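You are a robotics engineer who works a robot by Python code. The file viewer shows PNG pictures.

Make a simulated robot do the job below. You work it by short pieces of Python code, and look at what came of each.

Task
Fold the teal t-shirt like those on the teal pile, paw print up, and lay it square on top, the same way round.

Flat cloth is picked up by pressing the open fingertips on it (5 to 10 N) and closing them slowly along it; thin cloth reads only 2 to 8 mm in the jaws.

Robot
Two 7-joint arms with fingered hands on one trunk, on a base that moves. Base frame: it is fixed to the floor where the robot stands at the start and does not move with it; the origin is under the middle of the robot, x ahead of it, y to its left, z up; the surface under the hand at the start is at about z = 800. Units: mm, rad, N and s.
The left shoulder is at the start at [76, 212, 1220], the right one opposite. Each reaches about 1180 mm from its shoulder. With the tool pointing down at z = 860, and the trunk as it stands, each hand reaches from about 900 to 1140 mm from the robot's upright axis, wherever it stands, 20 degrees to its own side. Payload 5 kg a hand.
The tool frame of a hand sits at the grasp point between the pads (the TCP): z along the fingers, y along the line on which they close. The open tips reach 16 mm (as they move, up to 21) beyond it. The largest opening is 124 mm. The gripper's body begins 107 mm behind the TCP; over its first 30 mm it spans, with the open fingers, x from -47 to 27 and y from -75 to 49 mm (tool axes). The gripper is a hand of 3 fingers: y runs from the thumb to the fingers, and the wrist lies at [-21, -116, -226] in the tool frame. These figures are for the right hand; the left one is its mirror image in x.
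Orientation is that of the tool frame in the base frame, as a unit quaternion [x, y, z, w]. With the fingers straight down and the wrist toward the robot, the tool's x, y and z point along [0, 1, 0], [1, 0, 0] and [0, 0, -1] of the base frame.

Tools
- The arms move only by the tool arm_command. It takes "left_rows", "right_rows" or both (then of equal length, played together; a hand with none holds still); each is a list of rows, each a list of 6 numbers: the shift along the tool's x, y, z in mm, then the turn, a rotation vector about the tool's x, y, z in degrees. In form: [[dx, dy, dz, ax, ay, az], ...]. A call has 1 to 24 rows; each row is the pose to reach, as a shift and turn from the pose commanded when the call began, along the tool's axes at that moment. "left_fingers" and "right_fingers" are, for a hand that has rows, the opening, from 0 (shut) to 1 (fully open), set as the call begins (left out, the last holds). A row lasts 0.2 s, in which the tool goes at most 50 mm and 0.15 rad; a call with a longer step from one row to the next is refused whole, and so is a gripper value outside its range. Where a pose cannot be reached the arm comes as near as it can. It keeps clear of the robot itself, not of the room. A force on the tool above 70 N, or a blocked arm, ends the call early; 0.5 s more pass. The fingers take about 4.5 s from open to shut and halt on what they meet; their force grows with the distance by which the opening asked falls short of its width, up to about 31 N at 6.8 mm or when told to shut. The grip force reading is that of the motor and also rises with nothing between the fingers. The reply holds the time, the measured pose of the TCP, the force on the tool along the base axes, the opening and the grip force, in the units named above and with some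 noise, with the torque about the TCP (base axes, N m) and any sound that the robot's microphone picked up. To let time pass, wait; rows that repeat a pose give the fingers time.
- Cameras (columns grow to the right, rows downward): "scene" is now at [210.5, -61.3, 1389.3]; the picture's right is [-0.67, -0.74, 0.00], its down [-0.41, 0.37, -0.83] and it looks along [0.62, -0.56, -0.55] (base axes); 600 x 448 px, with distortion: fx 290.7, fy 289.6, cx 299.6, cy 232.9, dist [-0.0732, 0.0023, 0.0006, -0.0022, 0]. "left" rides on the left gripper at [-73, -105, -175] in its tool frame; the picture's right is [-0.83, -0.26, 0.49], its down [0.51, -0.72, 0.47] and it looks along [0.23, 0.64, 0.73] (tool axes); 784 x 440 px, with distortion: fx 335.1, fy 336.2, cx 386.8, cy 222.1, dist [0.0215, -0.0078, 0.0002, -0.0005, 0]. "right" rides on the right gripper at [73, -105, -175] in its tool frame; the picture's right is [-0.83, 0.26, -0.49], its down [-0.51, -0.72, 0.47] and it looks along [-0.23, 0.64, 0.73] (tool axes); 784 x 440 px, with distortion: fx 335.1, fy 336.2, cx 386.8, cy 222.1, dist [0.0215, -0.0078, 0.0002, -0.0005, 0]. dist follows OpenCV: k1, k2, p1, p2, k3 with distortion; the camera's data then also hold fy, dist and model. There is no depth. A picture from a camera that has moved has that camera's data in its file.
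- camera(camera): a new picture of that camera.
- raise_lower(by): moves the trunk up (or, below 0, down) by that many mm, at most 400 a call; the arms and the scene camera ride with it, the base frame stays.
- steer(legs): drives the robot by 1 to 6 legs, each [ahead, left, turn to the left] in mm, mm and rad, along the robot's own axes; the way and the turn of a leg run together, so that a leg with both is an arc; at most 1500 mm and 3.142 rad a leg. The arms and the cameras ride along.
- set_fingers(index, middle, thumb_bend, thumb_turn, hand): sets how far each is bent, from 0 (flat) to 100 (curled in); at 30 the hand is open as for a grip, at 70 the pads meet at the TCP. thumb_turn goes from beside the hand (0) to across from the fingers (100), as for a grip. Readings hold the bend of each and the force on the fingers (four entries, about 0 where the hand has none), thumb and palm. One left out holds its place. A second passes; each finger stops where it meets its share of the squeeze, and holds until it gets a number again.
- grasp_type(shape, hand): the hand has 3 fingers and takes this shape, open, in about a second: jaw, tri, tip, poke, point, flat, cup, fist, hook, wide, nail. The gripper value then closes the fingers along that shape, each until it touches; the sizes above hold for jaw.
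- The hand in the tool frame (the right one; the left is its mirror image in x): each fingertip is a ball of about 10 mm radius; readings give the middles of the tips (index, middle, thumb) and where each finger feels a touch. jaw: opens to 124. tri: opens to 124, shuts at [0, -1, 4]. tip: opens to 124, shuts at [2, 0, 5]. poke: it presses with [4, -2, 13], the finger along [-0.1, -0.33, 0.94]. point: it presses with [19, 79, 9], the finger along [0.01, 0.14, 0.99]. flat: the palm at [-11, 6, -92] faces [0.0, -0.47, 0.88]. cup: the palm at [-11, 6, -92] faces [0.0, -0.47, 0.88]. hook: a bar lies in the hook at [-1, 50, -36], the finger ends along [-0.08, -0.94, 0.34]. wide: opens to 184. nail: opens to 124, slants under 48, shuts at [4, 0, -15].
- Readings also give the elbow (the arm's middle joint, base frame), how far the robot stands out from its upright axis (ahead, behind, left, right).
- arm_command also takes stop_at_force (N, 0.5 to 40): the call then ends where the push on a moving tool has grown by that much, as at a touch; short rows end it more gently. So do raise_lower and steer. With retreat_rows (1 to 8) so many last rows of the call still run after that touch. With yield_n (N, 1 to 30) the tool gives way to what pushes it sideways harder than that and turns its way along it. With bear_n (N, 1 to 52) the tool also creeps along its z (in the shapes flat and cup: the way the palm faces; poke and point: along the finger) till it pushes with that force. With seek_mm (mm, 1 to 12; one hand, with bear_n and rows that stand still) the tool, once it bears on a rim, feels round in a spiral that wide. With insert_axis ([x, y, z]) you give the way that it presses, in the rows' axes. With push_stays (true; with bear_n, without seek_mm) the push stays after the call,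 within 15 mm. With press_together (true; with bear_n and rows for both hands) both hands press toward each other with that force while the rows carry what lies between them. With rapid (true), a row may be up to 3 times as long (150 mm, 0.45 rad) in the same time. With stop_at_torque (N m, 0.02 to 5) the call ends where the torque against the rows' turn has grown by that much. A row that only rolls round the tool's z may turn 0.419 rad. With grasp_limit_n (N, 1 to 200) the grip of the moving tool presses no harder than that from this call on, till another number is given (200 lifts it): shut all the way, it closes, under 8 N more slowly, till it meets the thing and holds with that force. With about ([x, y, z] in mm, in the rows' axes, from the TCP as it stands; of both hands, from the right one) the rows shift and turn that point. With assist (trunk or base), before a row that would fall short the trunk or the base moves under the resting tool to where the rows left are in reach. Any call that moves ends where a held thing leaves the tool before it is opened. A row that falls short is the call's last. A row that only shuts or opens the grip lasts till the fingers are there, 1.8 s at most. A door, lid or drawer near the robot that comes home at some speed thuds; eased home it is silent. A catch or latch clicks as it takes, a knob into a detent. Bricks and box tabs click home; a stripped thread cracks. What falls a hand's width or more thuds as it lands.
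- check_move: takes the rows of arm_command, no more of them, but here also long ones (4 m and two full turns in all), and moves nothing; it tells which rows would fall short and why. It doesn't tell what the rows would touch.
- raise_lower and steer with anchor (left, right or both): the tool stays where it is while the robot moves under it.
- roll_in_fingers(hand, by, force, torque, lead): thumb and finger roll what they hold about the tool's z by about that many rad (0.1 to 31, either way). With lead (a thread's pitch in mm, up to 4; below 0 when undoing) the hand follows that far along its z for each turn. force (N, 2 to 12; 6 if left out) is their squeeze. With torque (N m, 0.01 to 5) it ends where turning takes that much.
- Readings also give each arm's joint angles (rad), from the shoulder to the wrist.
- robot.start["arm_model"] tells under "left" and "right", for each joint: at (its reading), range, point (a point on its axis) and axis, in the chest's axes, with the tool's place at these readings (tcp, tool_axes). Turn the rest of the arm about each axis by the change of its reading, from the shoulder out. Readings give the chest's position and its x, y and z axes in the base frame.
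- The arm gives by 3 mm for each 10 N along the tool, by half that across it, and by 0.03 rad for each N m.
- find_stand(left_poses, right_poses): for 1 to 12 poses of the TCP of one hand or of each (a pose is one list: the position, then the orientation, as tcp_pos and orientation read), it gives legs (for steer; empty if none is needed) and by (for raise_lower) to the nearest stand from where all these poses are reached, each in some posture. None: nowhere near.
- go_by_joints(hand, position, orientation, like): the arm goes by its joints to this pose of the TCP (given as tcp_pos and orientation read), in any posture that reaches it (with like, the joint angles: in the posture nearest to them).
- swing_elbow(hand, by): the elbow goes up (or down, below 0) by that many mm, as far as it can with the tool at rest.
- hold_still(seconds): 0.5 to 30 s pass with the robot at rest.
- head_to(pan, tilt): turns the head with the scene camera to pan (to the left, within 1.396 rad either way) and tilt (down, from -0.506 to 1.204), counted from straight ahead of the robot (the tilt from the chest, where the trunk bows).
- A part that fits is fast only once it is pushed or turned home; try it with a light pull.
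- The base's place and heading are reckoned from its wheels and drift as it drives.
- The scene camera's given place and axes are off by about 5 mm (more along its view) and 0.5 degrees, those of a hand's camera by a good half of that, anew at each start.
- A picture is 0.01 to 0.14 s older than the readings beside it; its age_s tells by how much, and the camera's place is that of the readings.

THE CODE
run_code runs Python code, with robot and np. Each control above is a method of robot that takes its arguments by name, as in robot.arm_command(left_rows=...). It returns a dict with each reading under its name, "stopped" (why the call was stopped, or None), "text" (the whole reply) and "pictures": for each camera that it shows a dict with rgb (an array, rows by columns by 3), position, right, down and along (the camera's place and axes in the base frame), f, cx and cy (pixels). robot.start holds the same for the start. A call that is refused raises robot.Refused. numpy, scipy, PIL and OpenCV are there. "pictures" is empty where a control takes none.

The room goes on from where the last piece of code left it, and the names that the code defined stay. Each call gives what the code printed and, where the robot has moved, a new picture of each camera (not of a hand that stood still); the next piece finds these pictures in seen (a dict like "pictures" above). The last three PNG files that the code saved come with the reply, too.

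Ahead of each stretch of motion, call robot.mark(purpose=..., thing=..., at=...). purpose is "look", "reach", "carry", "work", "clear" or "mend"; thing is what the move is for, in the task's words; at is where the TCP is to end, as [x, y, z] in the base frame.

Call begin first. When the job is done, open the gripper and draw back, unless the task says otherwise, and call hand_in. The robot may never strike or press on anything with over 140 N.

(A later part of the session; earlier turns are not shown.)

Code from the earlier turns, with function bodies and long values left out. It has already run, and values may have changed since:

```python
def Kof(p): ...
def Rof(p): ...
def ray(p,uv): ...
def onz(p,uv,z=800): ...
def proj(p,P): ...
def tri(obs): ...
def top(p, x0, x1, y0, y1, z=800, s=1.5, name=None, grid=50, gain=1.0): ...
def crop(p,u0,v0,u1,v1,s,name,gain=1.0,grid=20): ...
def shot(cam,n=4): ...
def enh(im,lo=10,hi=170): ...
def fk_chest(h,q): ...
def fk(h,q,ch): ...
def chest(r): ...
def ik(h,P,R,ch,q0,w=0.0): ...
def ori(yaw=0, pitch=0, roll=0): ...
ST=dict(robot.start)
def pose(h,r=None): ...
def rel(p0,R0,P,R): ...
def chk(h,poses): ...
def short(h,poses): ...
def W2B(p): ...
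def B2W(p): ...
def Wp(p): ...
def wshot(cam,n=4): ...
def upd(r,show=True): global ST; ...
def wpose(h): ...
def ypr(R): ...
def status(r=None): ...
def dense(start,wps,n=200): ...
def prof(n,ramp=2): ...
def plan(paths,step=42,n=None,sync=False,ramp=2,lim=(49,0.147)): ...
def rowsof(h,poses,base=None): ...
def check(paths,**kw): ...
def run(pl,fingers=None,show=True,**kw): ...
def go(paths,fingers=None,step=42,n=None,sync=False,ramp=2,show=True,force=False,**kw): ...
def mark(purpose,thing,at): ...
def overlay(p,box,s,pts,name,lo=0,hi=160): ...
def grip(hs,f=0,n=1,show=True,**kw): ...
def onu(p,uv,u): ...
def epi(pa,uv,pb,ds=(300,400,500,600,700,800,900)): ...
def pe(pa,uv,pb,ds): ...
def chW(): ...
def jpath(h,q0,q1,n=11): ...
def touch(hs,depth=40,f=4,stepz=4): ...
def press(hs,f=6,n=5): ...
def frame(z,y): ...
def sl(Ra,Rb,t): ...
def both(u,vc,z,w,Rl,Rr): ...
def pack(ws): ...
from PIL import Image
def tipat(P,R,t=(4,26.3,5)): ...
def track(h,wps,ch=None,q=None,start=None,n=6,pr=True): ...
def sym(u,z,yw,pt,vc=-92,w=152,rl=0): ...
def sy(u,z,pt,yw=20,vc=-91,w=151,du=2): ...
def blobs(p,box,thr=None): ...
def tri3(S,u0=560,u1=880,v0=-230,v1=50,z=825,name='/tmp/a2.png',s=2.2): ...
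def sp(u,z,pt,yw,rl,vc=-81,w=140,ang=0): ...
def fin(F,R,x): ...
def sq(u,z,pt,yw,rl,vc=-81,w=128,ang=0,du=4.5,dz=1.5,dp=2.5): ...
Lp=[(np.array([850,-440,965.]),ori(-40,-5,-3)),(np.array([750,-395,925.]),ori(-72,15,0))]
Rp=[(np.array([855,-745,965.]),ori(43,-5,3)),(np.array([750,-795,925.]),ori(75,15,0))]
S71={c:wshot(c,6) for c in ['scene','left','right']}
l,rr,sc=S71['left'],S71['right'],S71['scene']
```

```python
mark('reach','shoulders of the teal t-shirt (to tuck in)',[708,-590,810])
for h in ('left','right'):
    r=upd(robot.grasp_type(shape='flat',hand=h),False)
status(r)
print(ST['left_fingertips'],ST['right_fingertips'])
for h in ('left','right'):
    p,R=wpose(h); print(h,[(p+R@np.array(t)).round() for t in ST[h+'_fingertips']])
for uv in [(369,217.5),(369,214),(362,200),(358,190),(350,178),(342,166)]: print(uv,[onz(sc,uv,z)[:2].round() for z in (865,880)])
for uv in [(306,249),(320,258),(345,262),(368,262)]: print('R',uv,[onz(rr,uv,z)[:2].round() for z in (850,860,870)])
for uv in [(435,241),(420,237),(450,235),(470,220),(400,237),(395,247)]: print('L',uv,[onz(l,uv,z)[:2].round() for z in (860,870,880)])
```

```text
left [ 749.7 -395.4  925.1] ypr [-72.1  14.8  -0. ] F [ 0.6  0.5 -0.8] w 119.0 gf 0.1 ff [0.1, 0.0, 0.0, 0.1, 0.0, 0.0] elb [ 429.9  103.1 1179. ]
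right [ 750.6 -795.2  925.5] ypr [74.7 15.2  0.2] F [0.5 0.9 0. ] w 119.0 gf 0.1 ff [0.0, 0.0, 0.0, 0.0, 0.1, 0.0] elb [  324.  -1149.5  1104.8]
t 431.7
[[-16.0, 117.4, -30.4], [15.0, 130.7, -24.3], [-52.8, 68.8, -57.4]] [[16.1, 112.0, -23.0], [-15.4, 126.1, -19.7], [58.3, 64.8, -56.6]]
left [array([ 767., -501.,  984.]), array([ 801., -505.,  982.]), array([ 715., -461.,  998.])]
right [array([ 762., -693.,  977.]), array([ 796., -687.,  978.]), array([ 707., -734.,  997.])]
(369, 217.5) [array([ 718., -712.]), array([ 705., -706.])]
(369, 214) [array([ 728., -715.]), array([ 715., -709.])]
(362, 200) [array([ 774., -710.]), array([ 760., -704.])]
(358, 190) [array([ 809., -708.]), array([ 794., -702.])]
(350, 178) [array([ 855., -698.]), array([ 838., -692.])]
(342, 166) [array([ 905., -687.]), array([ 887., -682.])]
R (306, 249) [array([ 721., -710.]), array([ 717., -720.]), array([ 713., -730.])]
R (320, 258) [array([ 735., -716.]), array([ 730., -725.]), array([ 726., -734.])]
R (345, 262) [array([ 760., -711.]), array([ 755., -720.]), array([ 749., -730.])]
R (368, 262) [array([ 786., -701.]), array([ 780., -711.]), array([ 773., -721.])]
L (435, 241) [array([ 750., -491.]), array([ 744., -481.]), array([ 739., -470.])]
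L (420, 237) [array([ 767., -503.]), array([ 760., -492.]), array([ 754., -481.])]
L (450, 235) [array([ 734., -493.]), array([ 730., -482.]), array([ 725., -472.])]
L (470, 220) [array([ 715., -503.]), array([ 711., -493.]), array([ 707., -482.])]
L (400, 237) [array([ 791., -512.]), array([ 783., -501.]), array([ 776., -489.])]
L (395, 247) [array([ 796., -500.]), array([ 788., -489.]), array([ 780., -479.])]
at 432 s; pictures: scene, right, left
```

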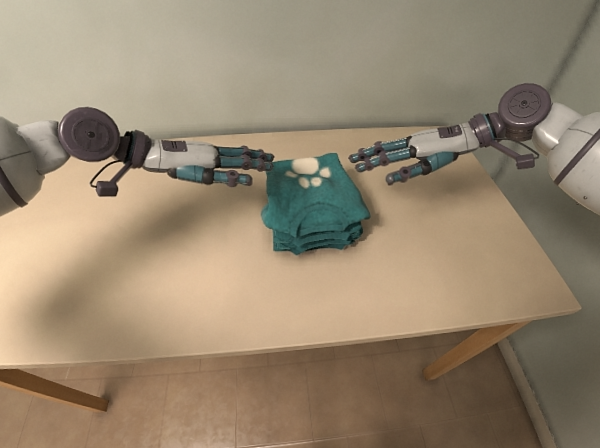

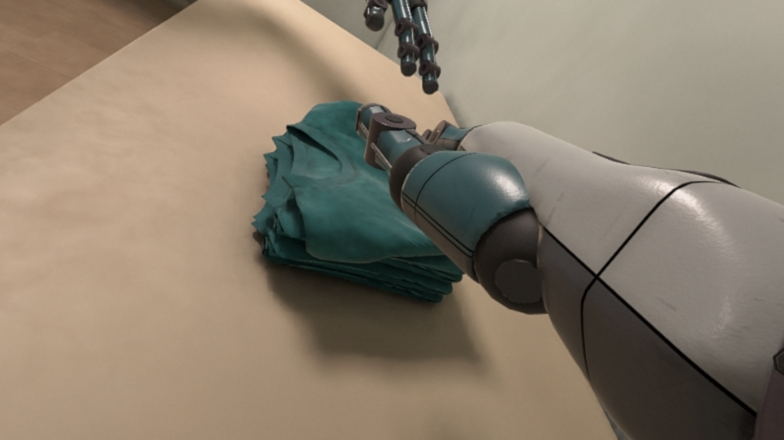

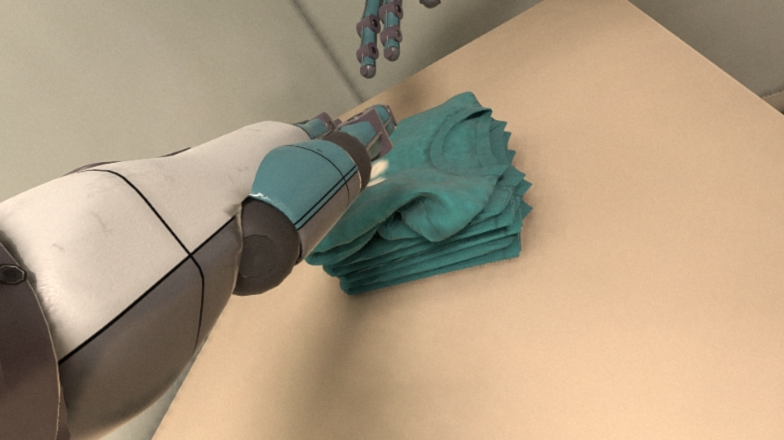

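```python
TL=np.array([-0.5,124,-27.]); TR=np.array([0.3,122,-23.5])
Rl=ori(-76,17,0); Rr=ori(80,17,0)
def tl(P,R=None): R=Rl if R is None else R; return (np.array(P,float)-R@TL,R)
def tr(P,R=None): R=Rr if R is None else R; return (np.array(P,float)-R@TR,R)
mark('reach','shoulders of the teal t-shirt (to tuck in)',tl([740,-440,872])[0])
r=go({'left':[tl([762,-450,945]),tl([744,-432,895]),tl([740,-440,872])],'right':[tr([762,-740,935]),tr([745,-758,875]),tr([742,-750,849])]},step=26,sync=True)
def tipsW():
    for h in ('left','right'):
        p,R=wpose(h); print(h,[(p+R@np.array(t)).round() for t in ST[h+'_fingertips']])
tipsW()
S72={c:wshot(c,4) for c in ['scene','left','right']}
a=enh(crop(S72['left'],260,0,620,240,3,None),5,170); b=enh(crop(S72['right'],160,0,520,240,3,None),5,130)
W_=Image.new('RGB',(a.width*2,a.height)); W_.paste(a,(0,0)); W_.paste(b,(a.width,0)); W_.save('/tmp/a.png')
enh(crop(S72['scene'],200,130,440,290,5,None),5,170).save('/tmp/b.png')
```

```text
9 rows: every row is in reach
left [ 713.6 -333.1  809.7] ypr [-75.7  17.2  -0.3] F [ 0.3  0.6 -0.3] w 119.0 gf 0.1 ff [0.0, 0.0, 0.0, 0.0, 0.0, 0.0] elb [ 377.3  125.1 1126.1]
right [ 723.  -859.6  790.2] ypr [80.2 16.7  0. ] F [0.3 0.9 0. ] w 119.0 gf 0.0 ff [0.1, 0.0, 0.0, 0.0, 0.0, 0.0] elb [  298.8 -1149.9  1075. ]
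t 434.0
left [array([ 724., -437.,  873.]), array([ 757., -443.,  871.]), array([ 677., -393.,  885.])]
right [array([ 725., -755.,  853.]), array([ 758., -745.,  851.]), array([ 681., -803.,  866.])]
at 434 s; pictures: scene, right, left, b.png
```

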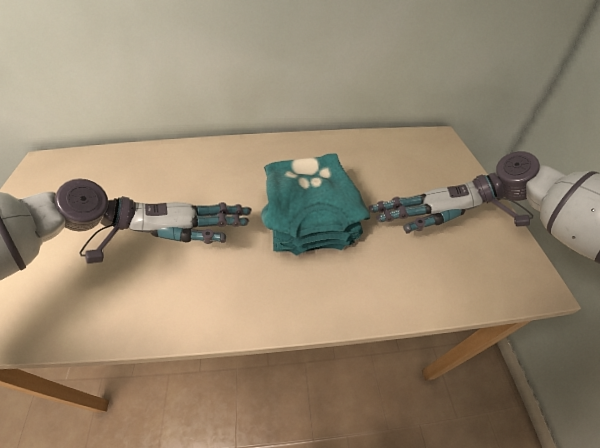

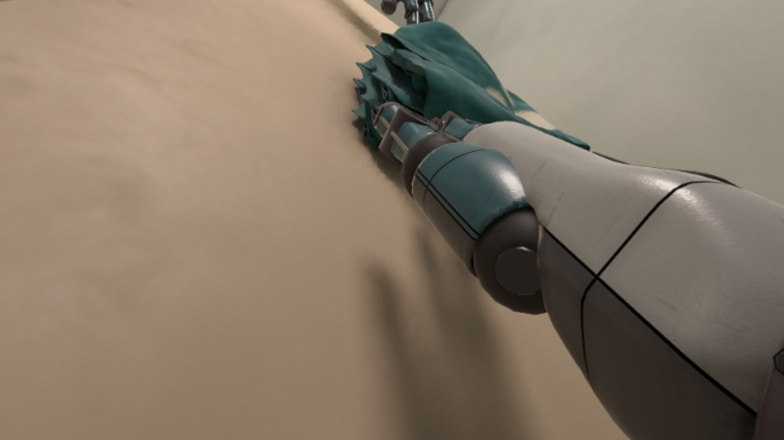

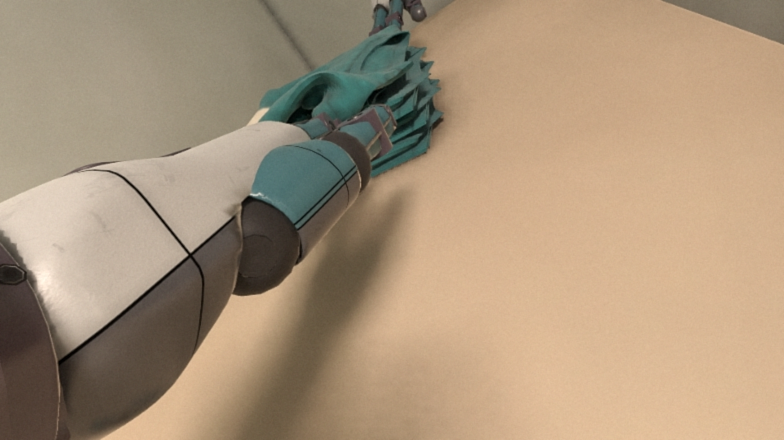

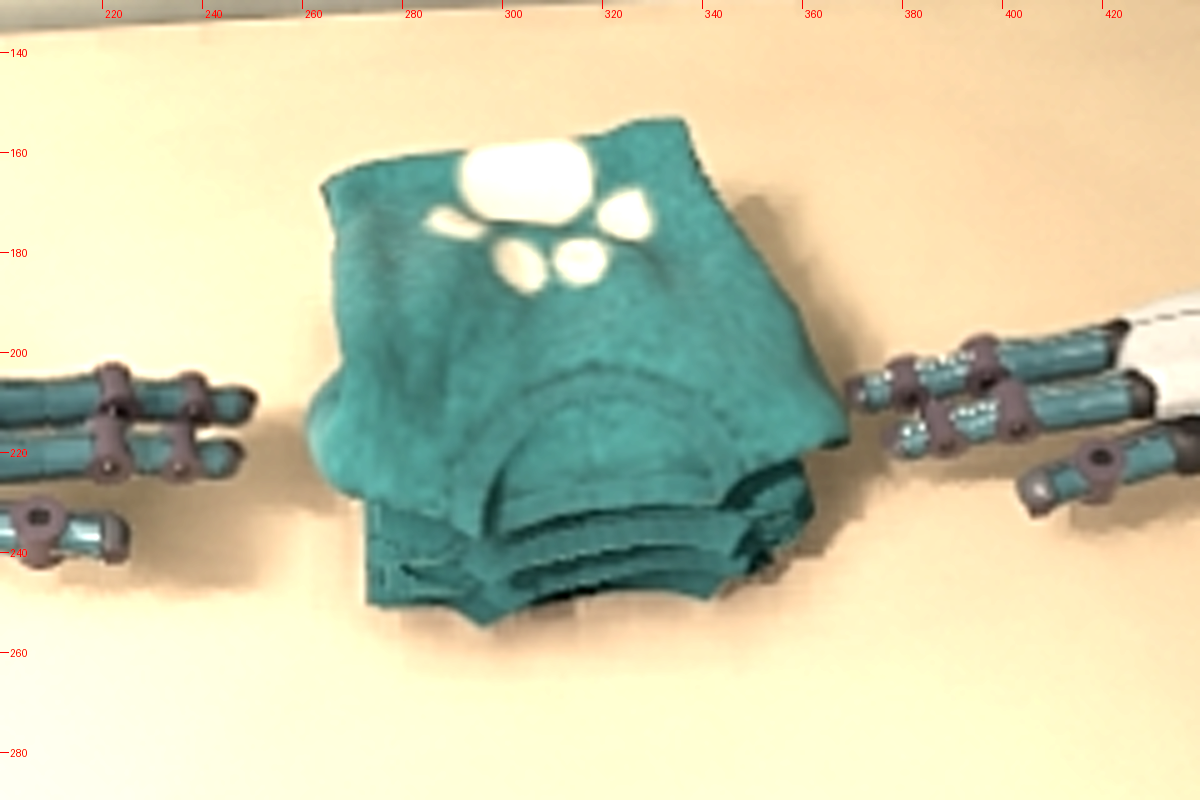

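```python
mark('work','shoulders of the teal t-shirt (tuck in)',tl([740,-516,881])[0])
r=go({'left':[tl([740,-468,871]),tl([740,-490,877]),tl([740,-514,881])],'right':[tr([742,-724,850]),tr([742,-702,863]),tr([742,-676,874])]},step=9,sync=True)
tipsW()
S73={c:wshot(c,4) for c in ['scene','left','right']}
a=enh(crop(S73['left'],240,0,520,200,3,None),5,170); b=enh(crop(S73['right'],280,0,560,200,3,None),5,130)
W_=Image.new('RGB',(a.width*2,a.height)); W_.paste(a,(0,0)); W_.paste(b,(a.width,0)); W_.save('/tmp/a3.png')
enh(crop(S73['scene'],200,130,440,290,5,None),5,170).save('/tmp/b.png')
```

```text
12 rows: every row is in reach
left [ 713.6 -405.6  818.8] ypr [-75.9  16.9   0.4] F [ 0.2  0.8 -0.1] w 119.0 gf 0.0 ff [0.0, 0.0, 0.1, 0.0, 0.1, 0.1] elb [ 423.5   99.  1130.9]
right [ 723.1 -783.6  816.4] ypr [80.2 16.9 -0.1] F [ 0.3  0.2 -0.3] w 119.0 gf 0.0 ff [0.0, 0.1, 0.0, 0.0, 0.0, 0.1] elb [  316.  -1142.3  1071.1]
t 436.9
left [array([ 723., -511.,  883.]), array([ 757., -516.,  880.]), array([ 676., -466.,  894.])]
right [array([ 725., -679.,  880.]), array([ 758., -669.,  878.]), array([ 681., -727.,  892.])]
at 437 s; pictures: scene, right, left, a3.png, b.png
```

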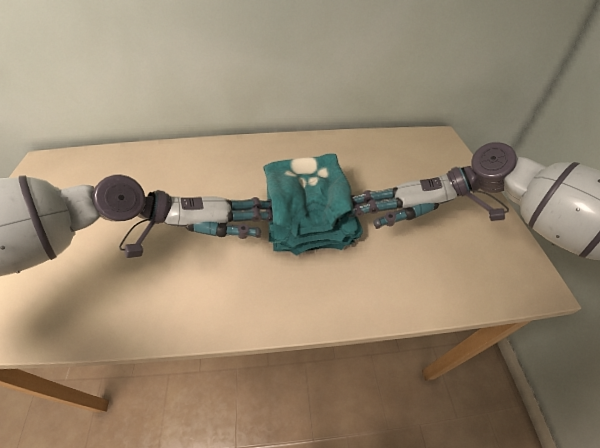

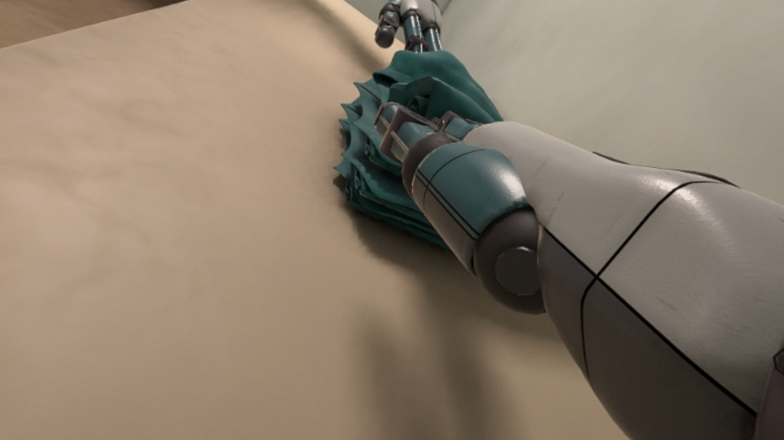

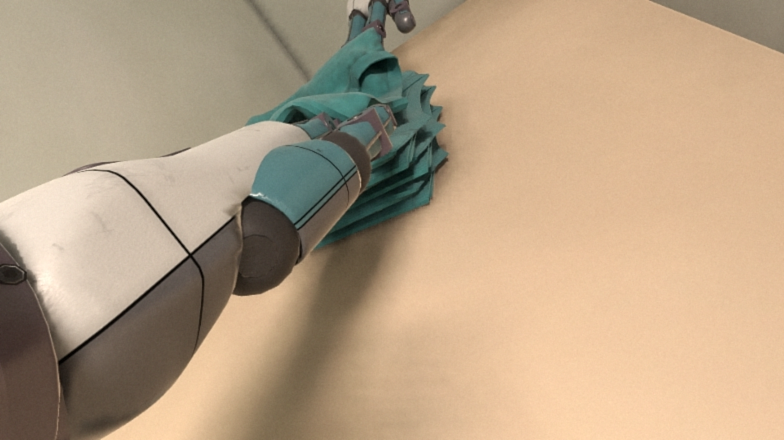

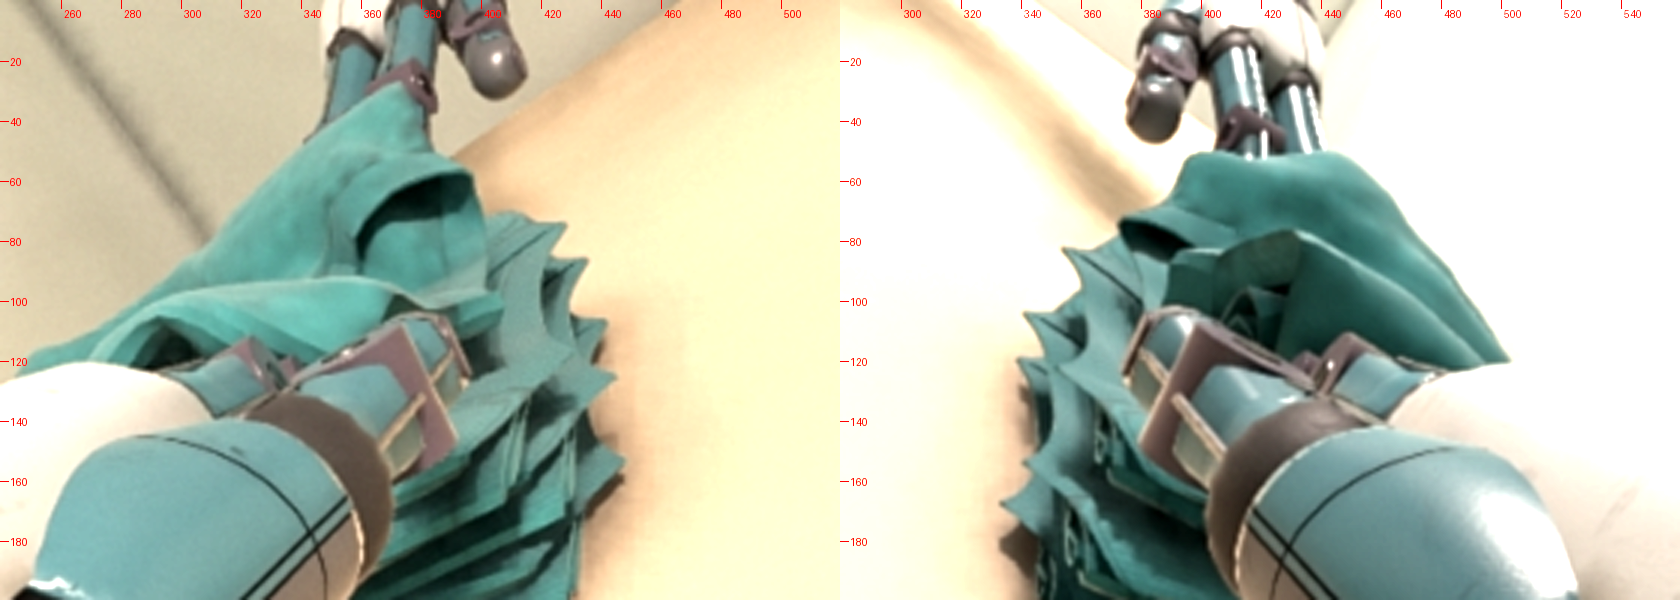

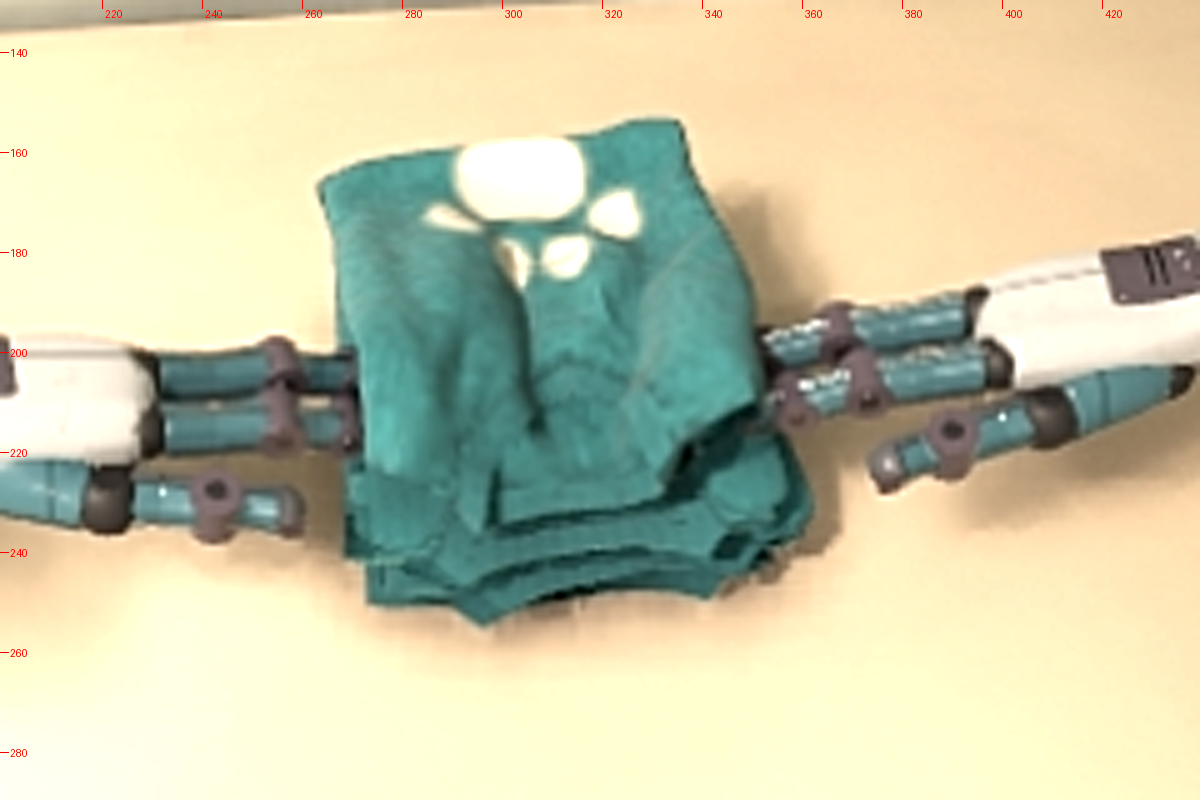

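```python
mark('clear','shoulders of the teal t-shirt',tl([740,-450,890])[0])
r=go({'left':[tl([740,-488,882]),tl([740,-452,886])],'right':[tr([742,-702,876]),tr([742,-742,880])]},step=10,sync=True)
S74={c:wshot(c,5) for c in ['scene','left','right']}
a=enh(crop(S74['left'],240,0,520,200,3,None),5,170); b=enh(crop(S74['right'],280,0,560,200,3,None),5,130)
W_=Image.new('RGB',(a.width*2,a.height)); W_.paste(a,(0,0)); W_.paste(b,(a.width,0)); W_.save('/tmp/a3.png')
enh(crop(S74['scene'],200,130,440,290,5,None),5,170).save('/tmp/b.png')
```

```text
9 rows: every row is in reach
left [ 713.6 -345.1  823.9] ypr [-76.3  17.1  -0.2] F [ 0.2  0.3 -0.4] w 119.0 gf 0.0 ff [0.1, 0.0, 0.0, 0.0, 0.0, 0.1] elb [ 383.5  123.9 1130.9]
right [ 723.4 -850.1  821.5] ypr [80.  17.2  0. ] F [ 0.4  1.  -0.6] w 119.0 gf 0.0 ff [0.0, 0.0, 0.1, 0.0, 0.0, 0.0] elb [  296.3 -1153.4  1083. ]
t 439.2
at 439 s; pictures: scene, right, left, a3.png, b.png
```

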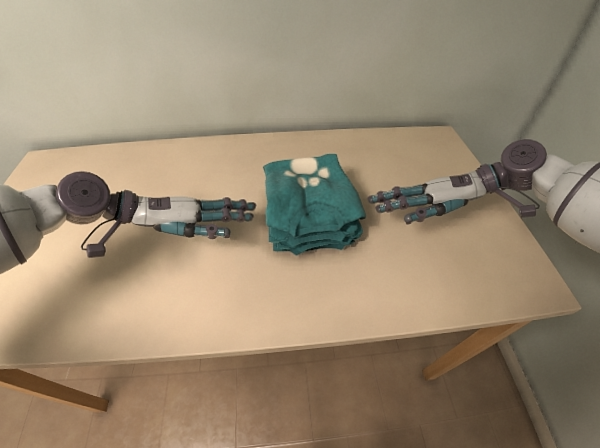

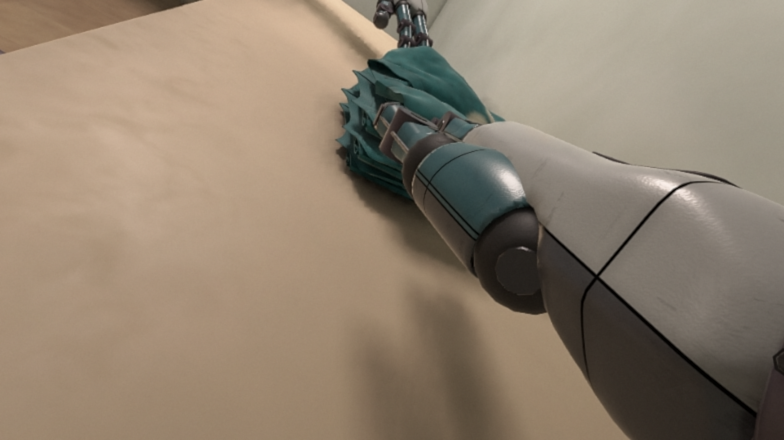

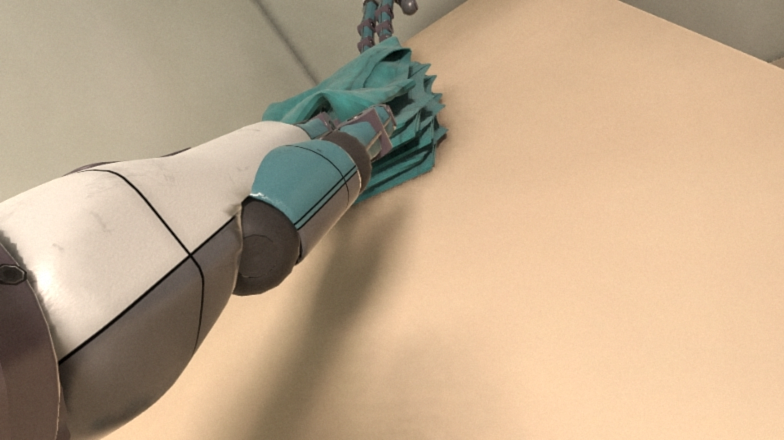

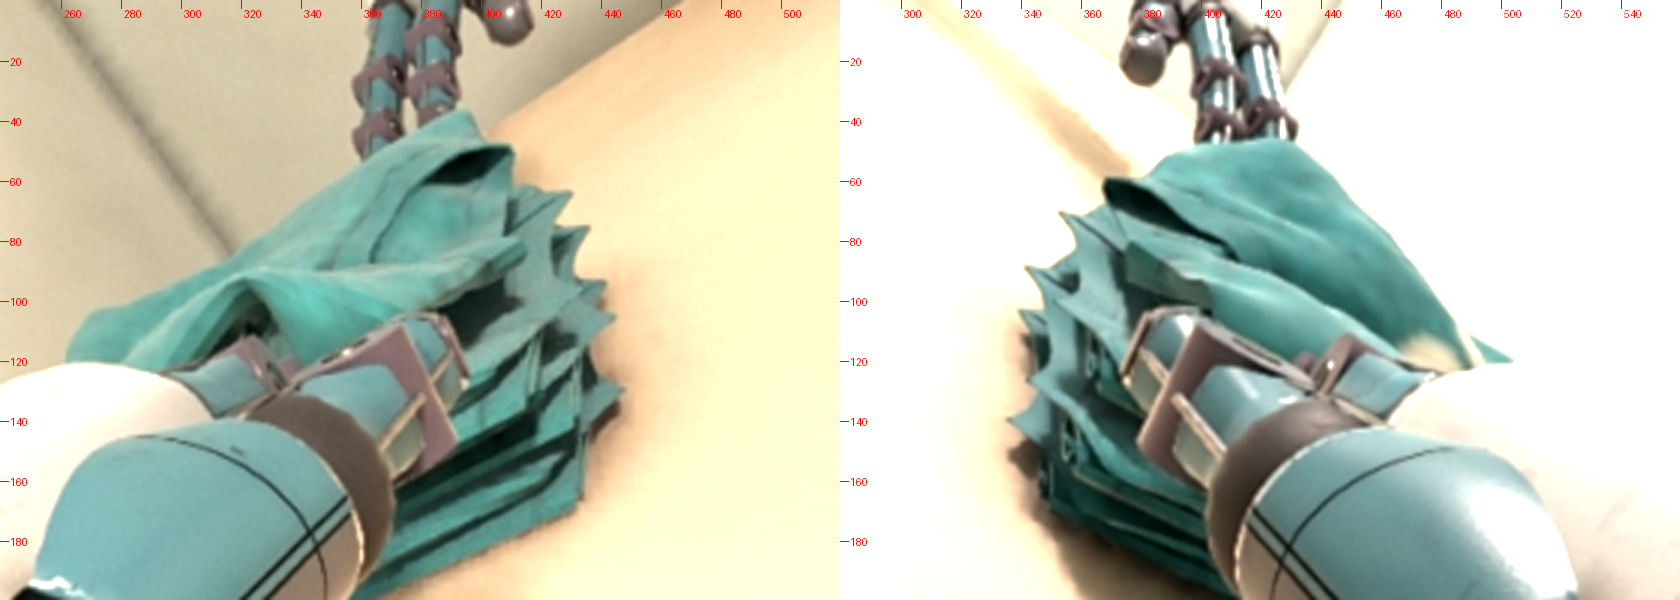

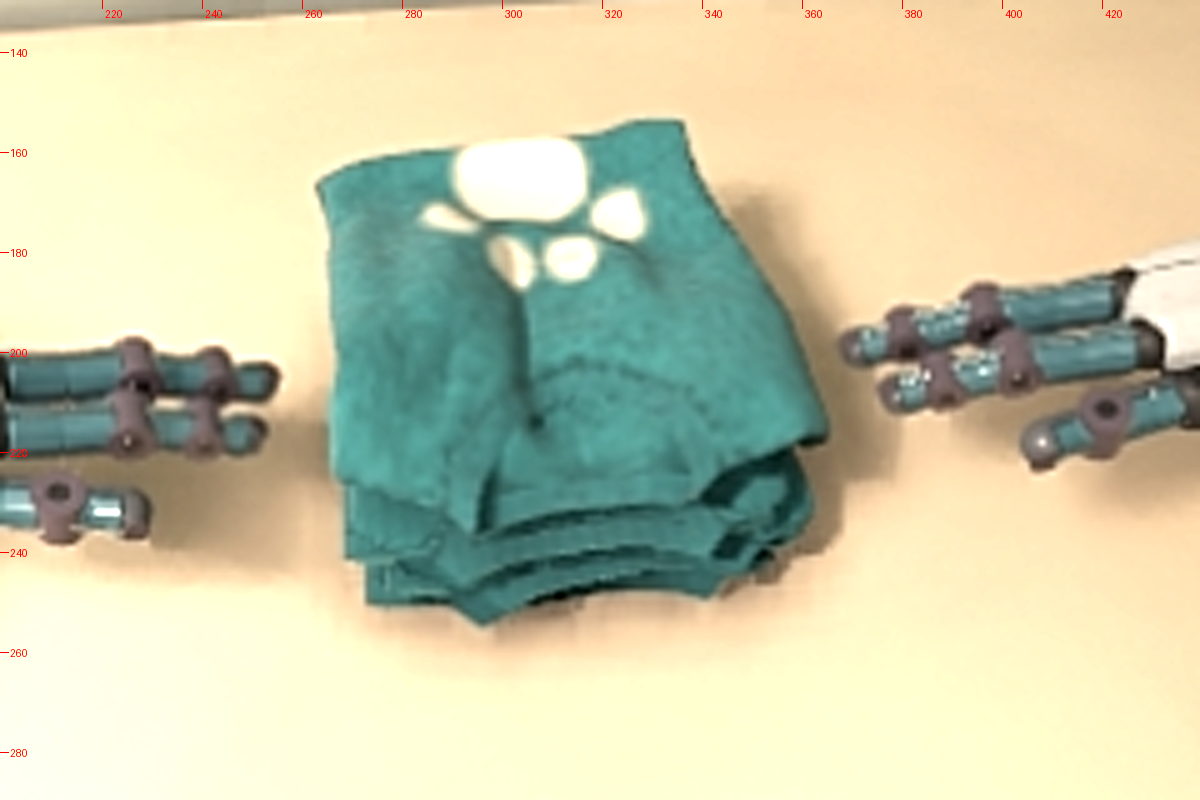

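```python
Rl2=ori(-80,25,0); Rr2=ori(82,25,0)
mark('work','teal t-shirt (pat flat)',tl([765,-582,880],Rl2)[0])
r=go({'left':[tl([746,-456,925],ori(-77,20,0)),tl([757,-510,948],Rl2),tl([765,-578,936],Rl2)],
      'right':[tr([765,-742,925],ori(80,20,0)),tr([830,-690,955],Rr2),tr([872,-600,940],Rr2)]},step=24,sync=True)
tipsW()
wl,wr=wpose('left'),wpose('right')
pl={'left':[(wl[0]+np.array([0,-5,-68])*(i+1)/17,wl[1]) for i in range(17)],'right':[(wr[0]+np.array([0,0,-68])*(i+1)/17,wr[1]) for i in range(17)]}
r=run(pl,stop_at_force=4)
tipsW()
S75={c:wshot(c,4) for c in ['scene','left','right']}
enh(crop(S75['scene'],200,130,440,290,5,None),5,170).save('/tmp/b.png')
```

```text
12 rows: every row is in reach
left [ 748.7 -478.9  859. ] ypr [-79.9  25.    0.1] F [ 0.6  0.6 -0.1] w 119.0 gf 0.0 ff [0.0, 0.0, 0.1, 0.0, 0.0, 0.0] elb [ 466.1   61.6 1111. ]
right [ 858.5 -700.3  866.7] ypr [81.9 25.1  0.2] F [ 0.4  0.6 -0.4] w 119.0 gf 0.1 ff [0.0, 0.1, 0.1, 0.0, 0.0, 0.0] elb [  436.4 -1056.9  1031. ]
t 442.0
left [array([ 750., -574.,  936.]), array([ 782., -583.,  936.]), array([ 705., -526.,  940.])]
right [array([ 856., -606.,  944.]), array([ 888., -595.,  944.]), array([ 813., -656.,  948.])]
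STOPPED: stopped in row 17 (left hand): the force on the tool changed by as much as was asked; the commanded pose now lies on the row's line, as far along as the tool got
left [ 748.3 -483.3  803.9] ypr [-79.9  25.7   0.3] F [-0.3  0.6  3.5] w 0.0 gf 0.0 ff [0.1, 0.0, 0.0, 0.1, 0.0, 0.0] elb [ 461.4   50.  1071. ]
right [ 858.1 -700.7  808.3] ypr [82.  25.1  0.1] F [ 0.4  0.9 -0.1] w 119.0 gf 0.1 ff [0.0, 0.1, 0.1, 0.0, 0.1, 0.1] elb [  434.5 -1044.2  1007. ]
t 445.9
left [array([ 749., -578.,  882.]), array([ 782., -587.,  883.]), array([ 704., -529.,  885.])]
right [array([ 855., -606.,  886.]), array([ 888., -595.,  886.]), array([ 813., -657.,  890.])]
at 446 s; pictures: scene, right, left, b.png
```

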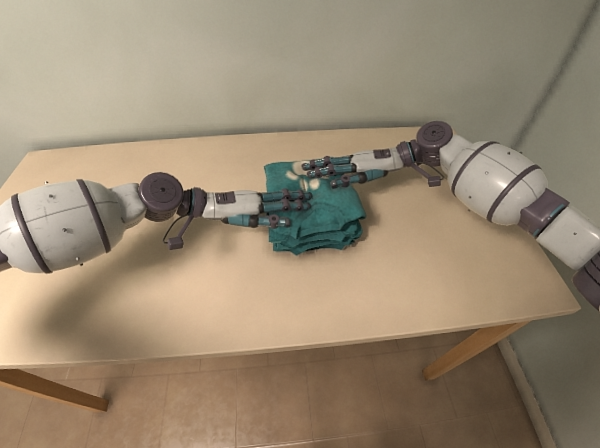

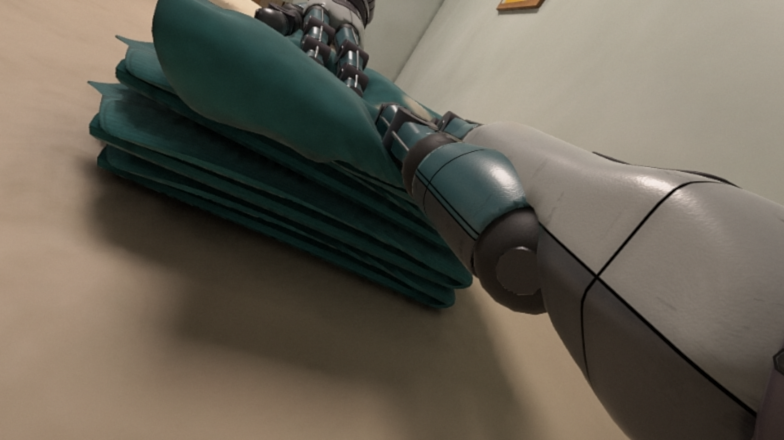

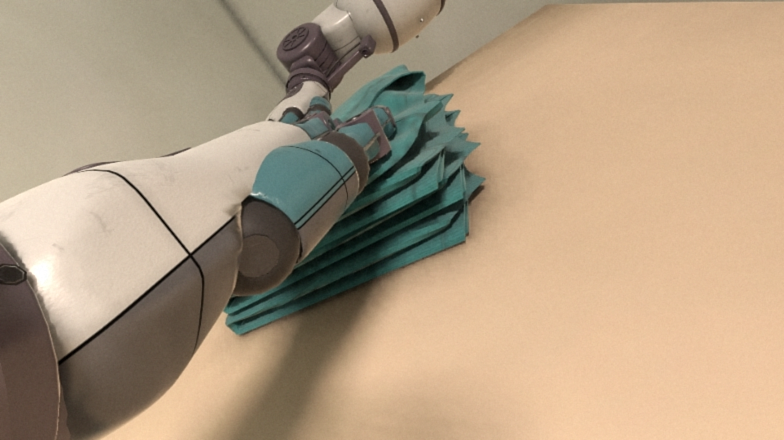

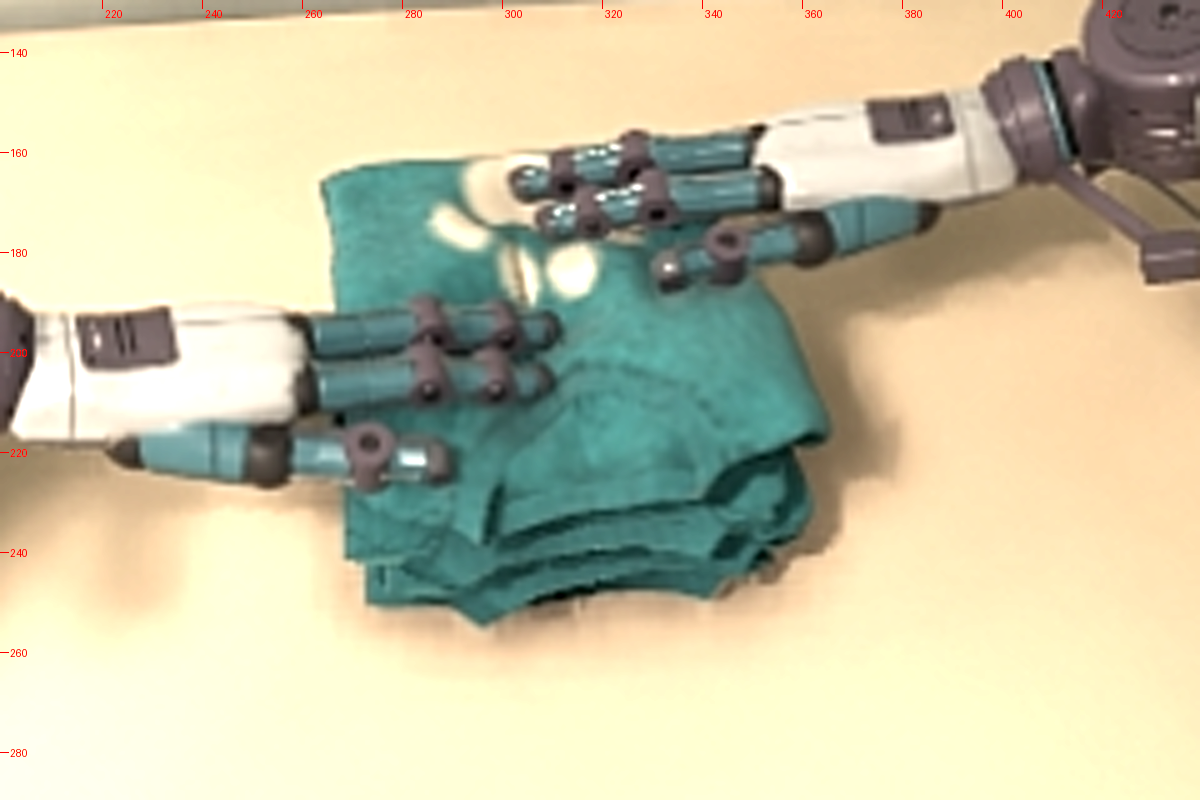

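```python
mark('clear','teal t-shirt',tl([770,-430,1000],ori(-72,12,0))[0])
r=go({'left':[tl([765,-578,925],Rl2),tl([765,-520,975],ori(-77,18,0)),tl([770,-455,1005],ori(-72,10,0))],
      'right':[tr([872,-602,930],Rr2),tr([840,-660,978],ori(79,18,0)),tr([790,-735,1005],ori(75,10,0))]},step=28,sync=True)
S76={c:wshot(c,8) for c in ['scene','left','right']}
enh(crop(S76['scene'],250,140,380,265,8,None,grid=10),10,150).save('/tmp/c.png')
enh(crop(S76['left'],300,80,560,340,5,None,grid=10),10,150).save('/tmp/a.png')
enh(crop(S76['right'],220,80,480,340,5,None,grid=10),5,120).save('/tmp/b.png')
```

```text
12 rows: every row is in reach
left [ 735.4 -345.1  957.3] ypr [-72.    9.3  -0.1] F [ 0.   0.  -0.2] w 0.0 gf 0.0 ff [0.0, 0.0, 0.0, 0.0, 0.0, 0.0] elb [ 403.   121.6 1211.2]
right [ 760.4 -846.6  961. ] ypr [75.1 10.2 -0.4] F [ 0.6  0.6 -0.3] w 119.0 gf 0.0 ff [0.1, 0.0, 0.0, 0.0, 0.0, 0.1] elb [  325.9 -1155.2  1130.8]
t 449.4
at 449 s; pictures: scene, right, left, c.png, a.png, b.png
```

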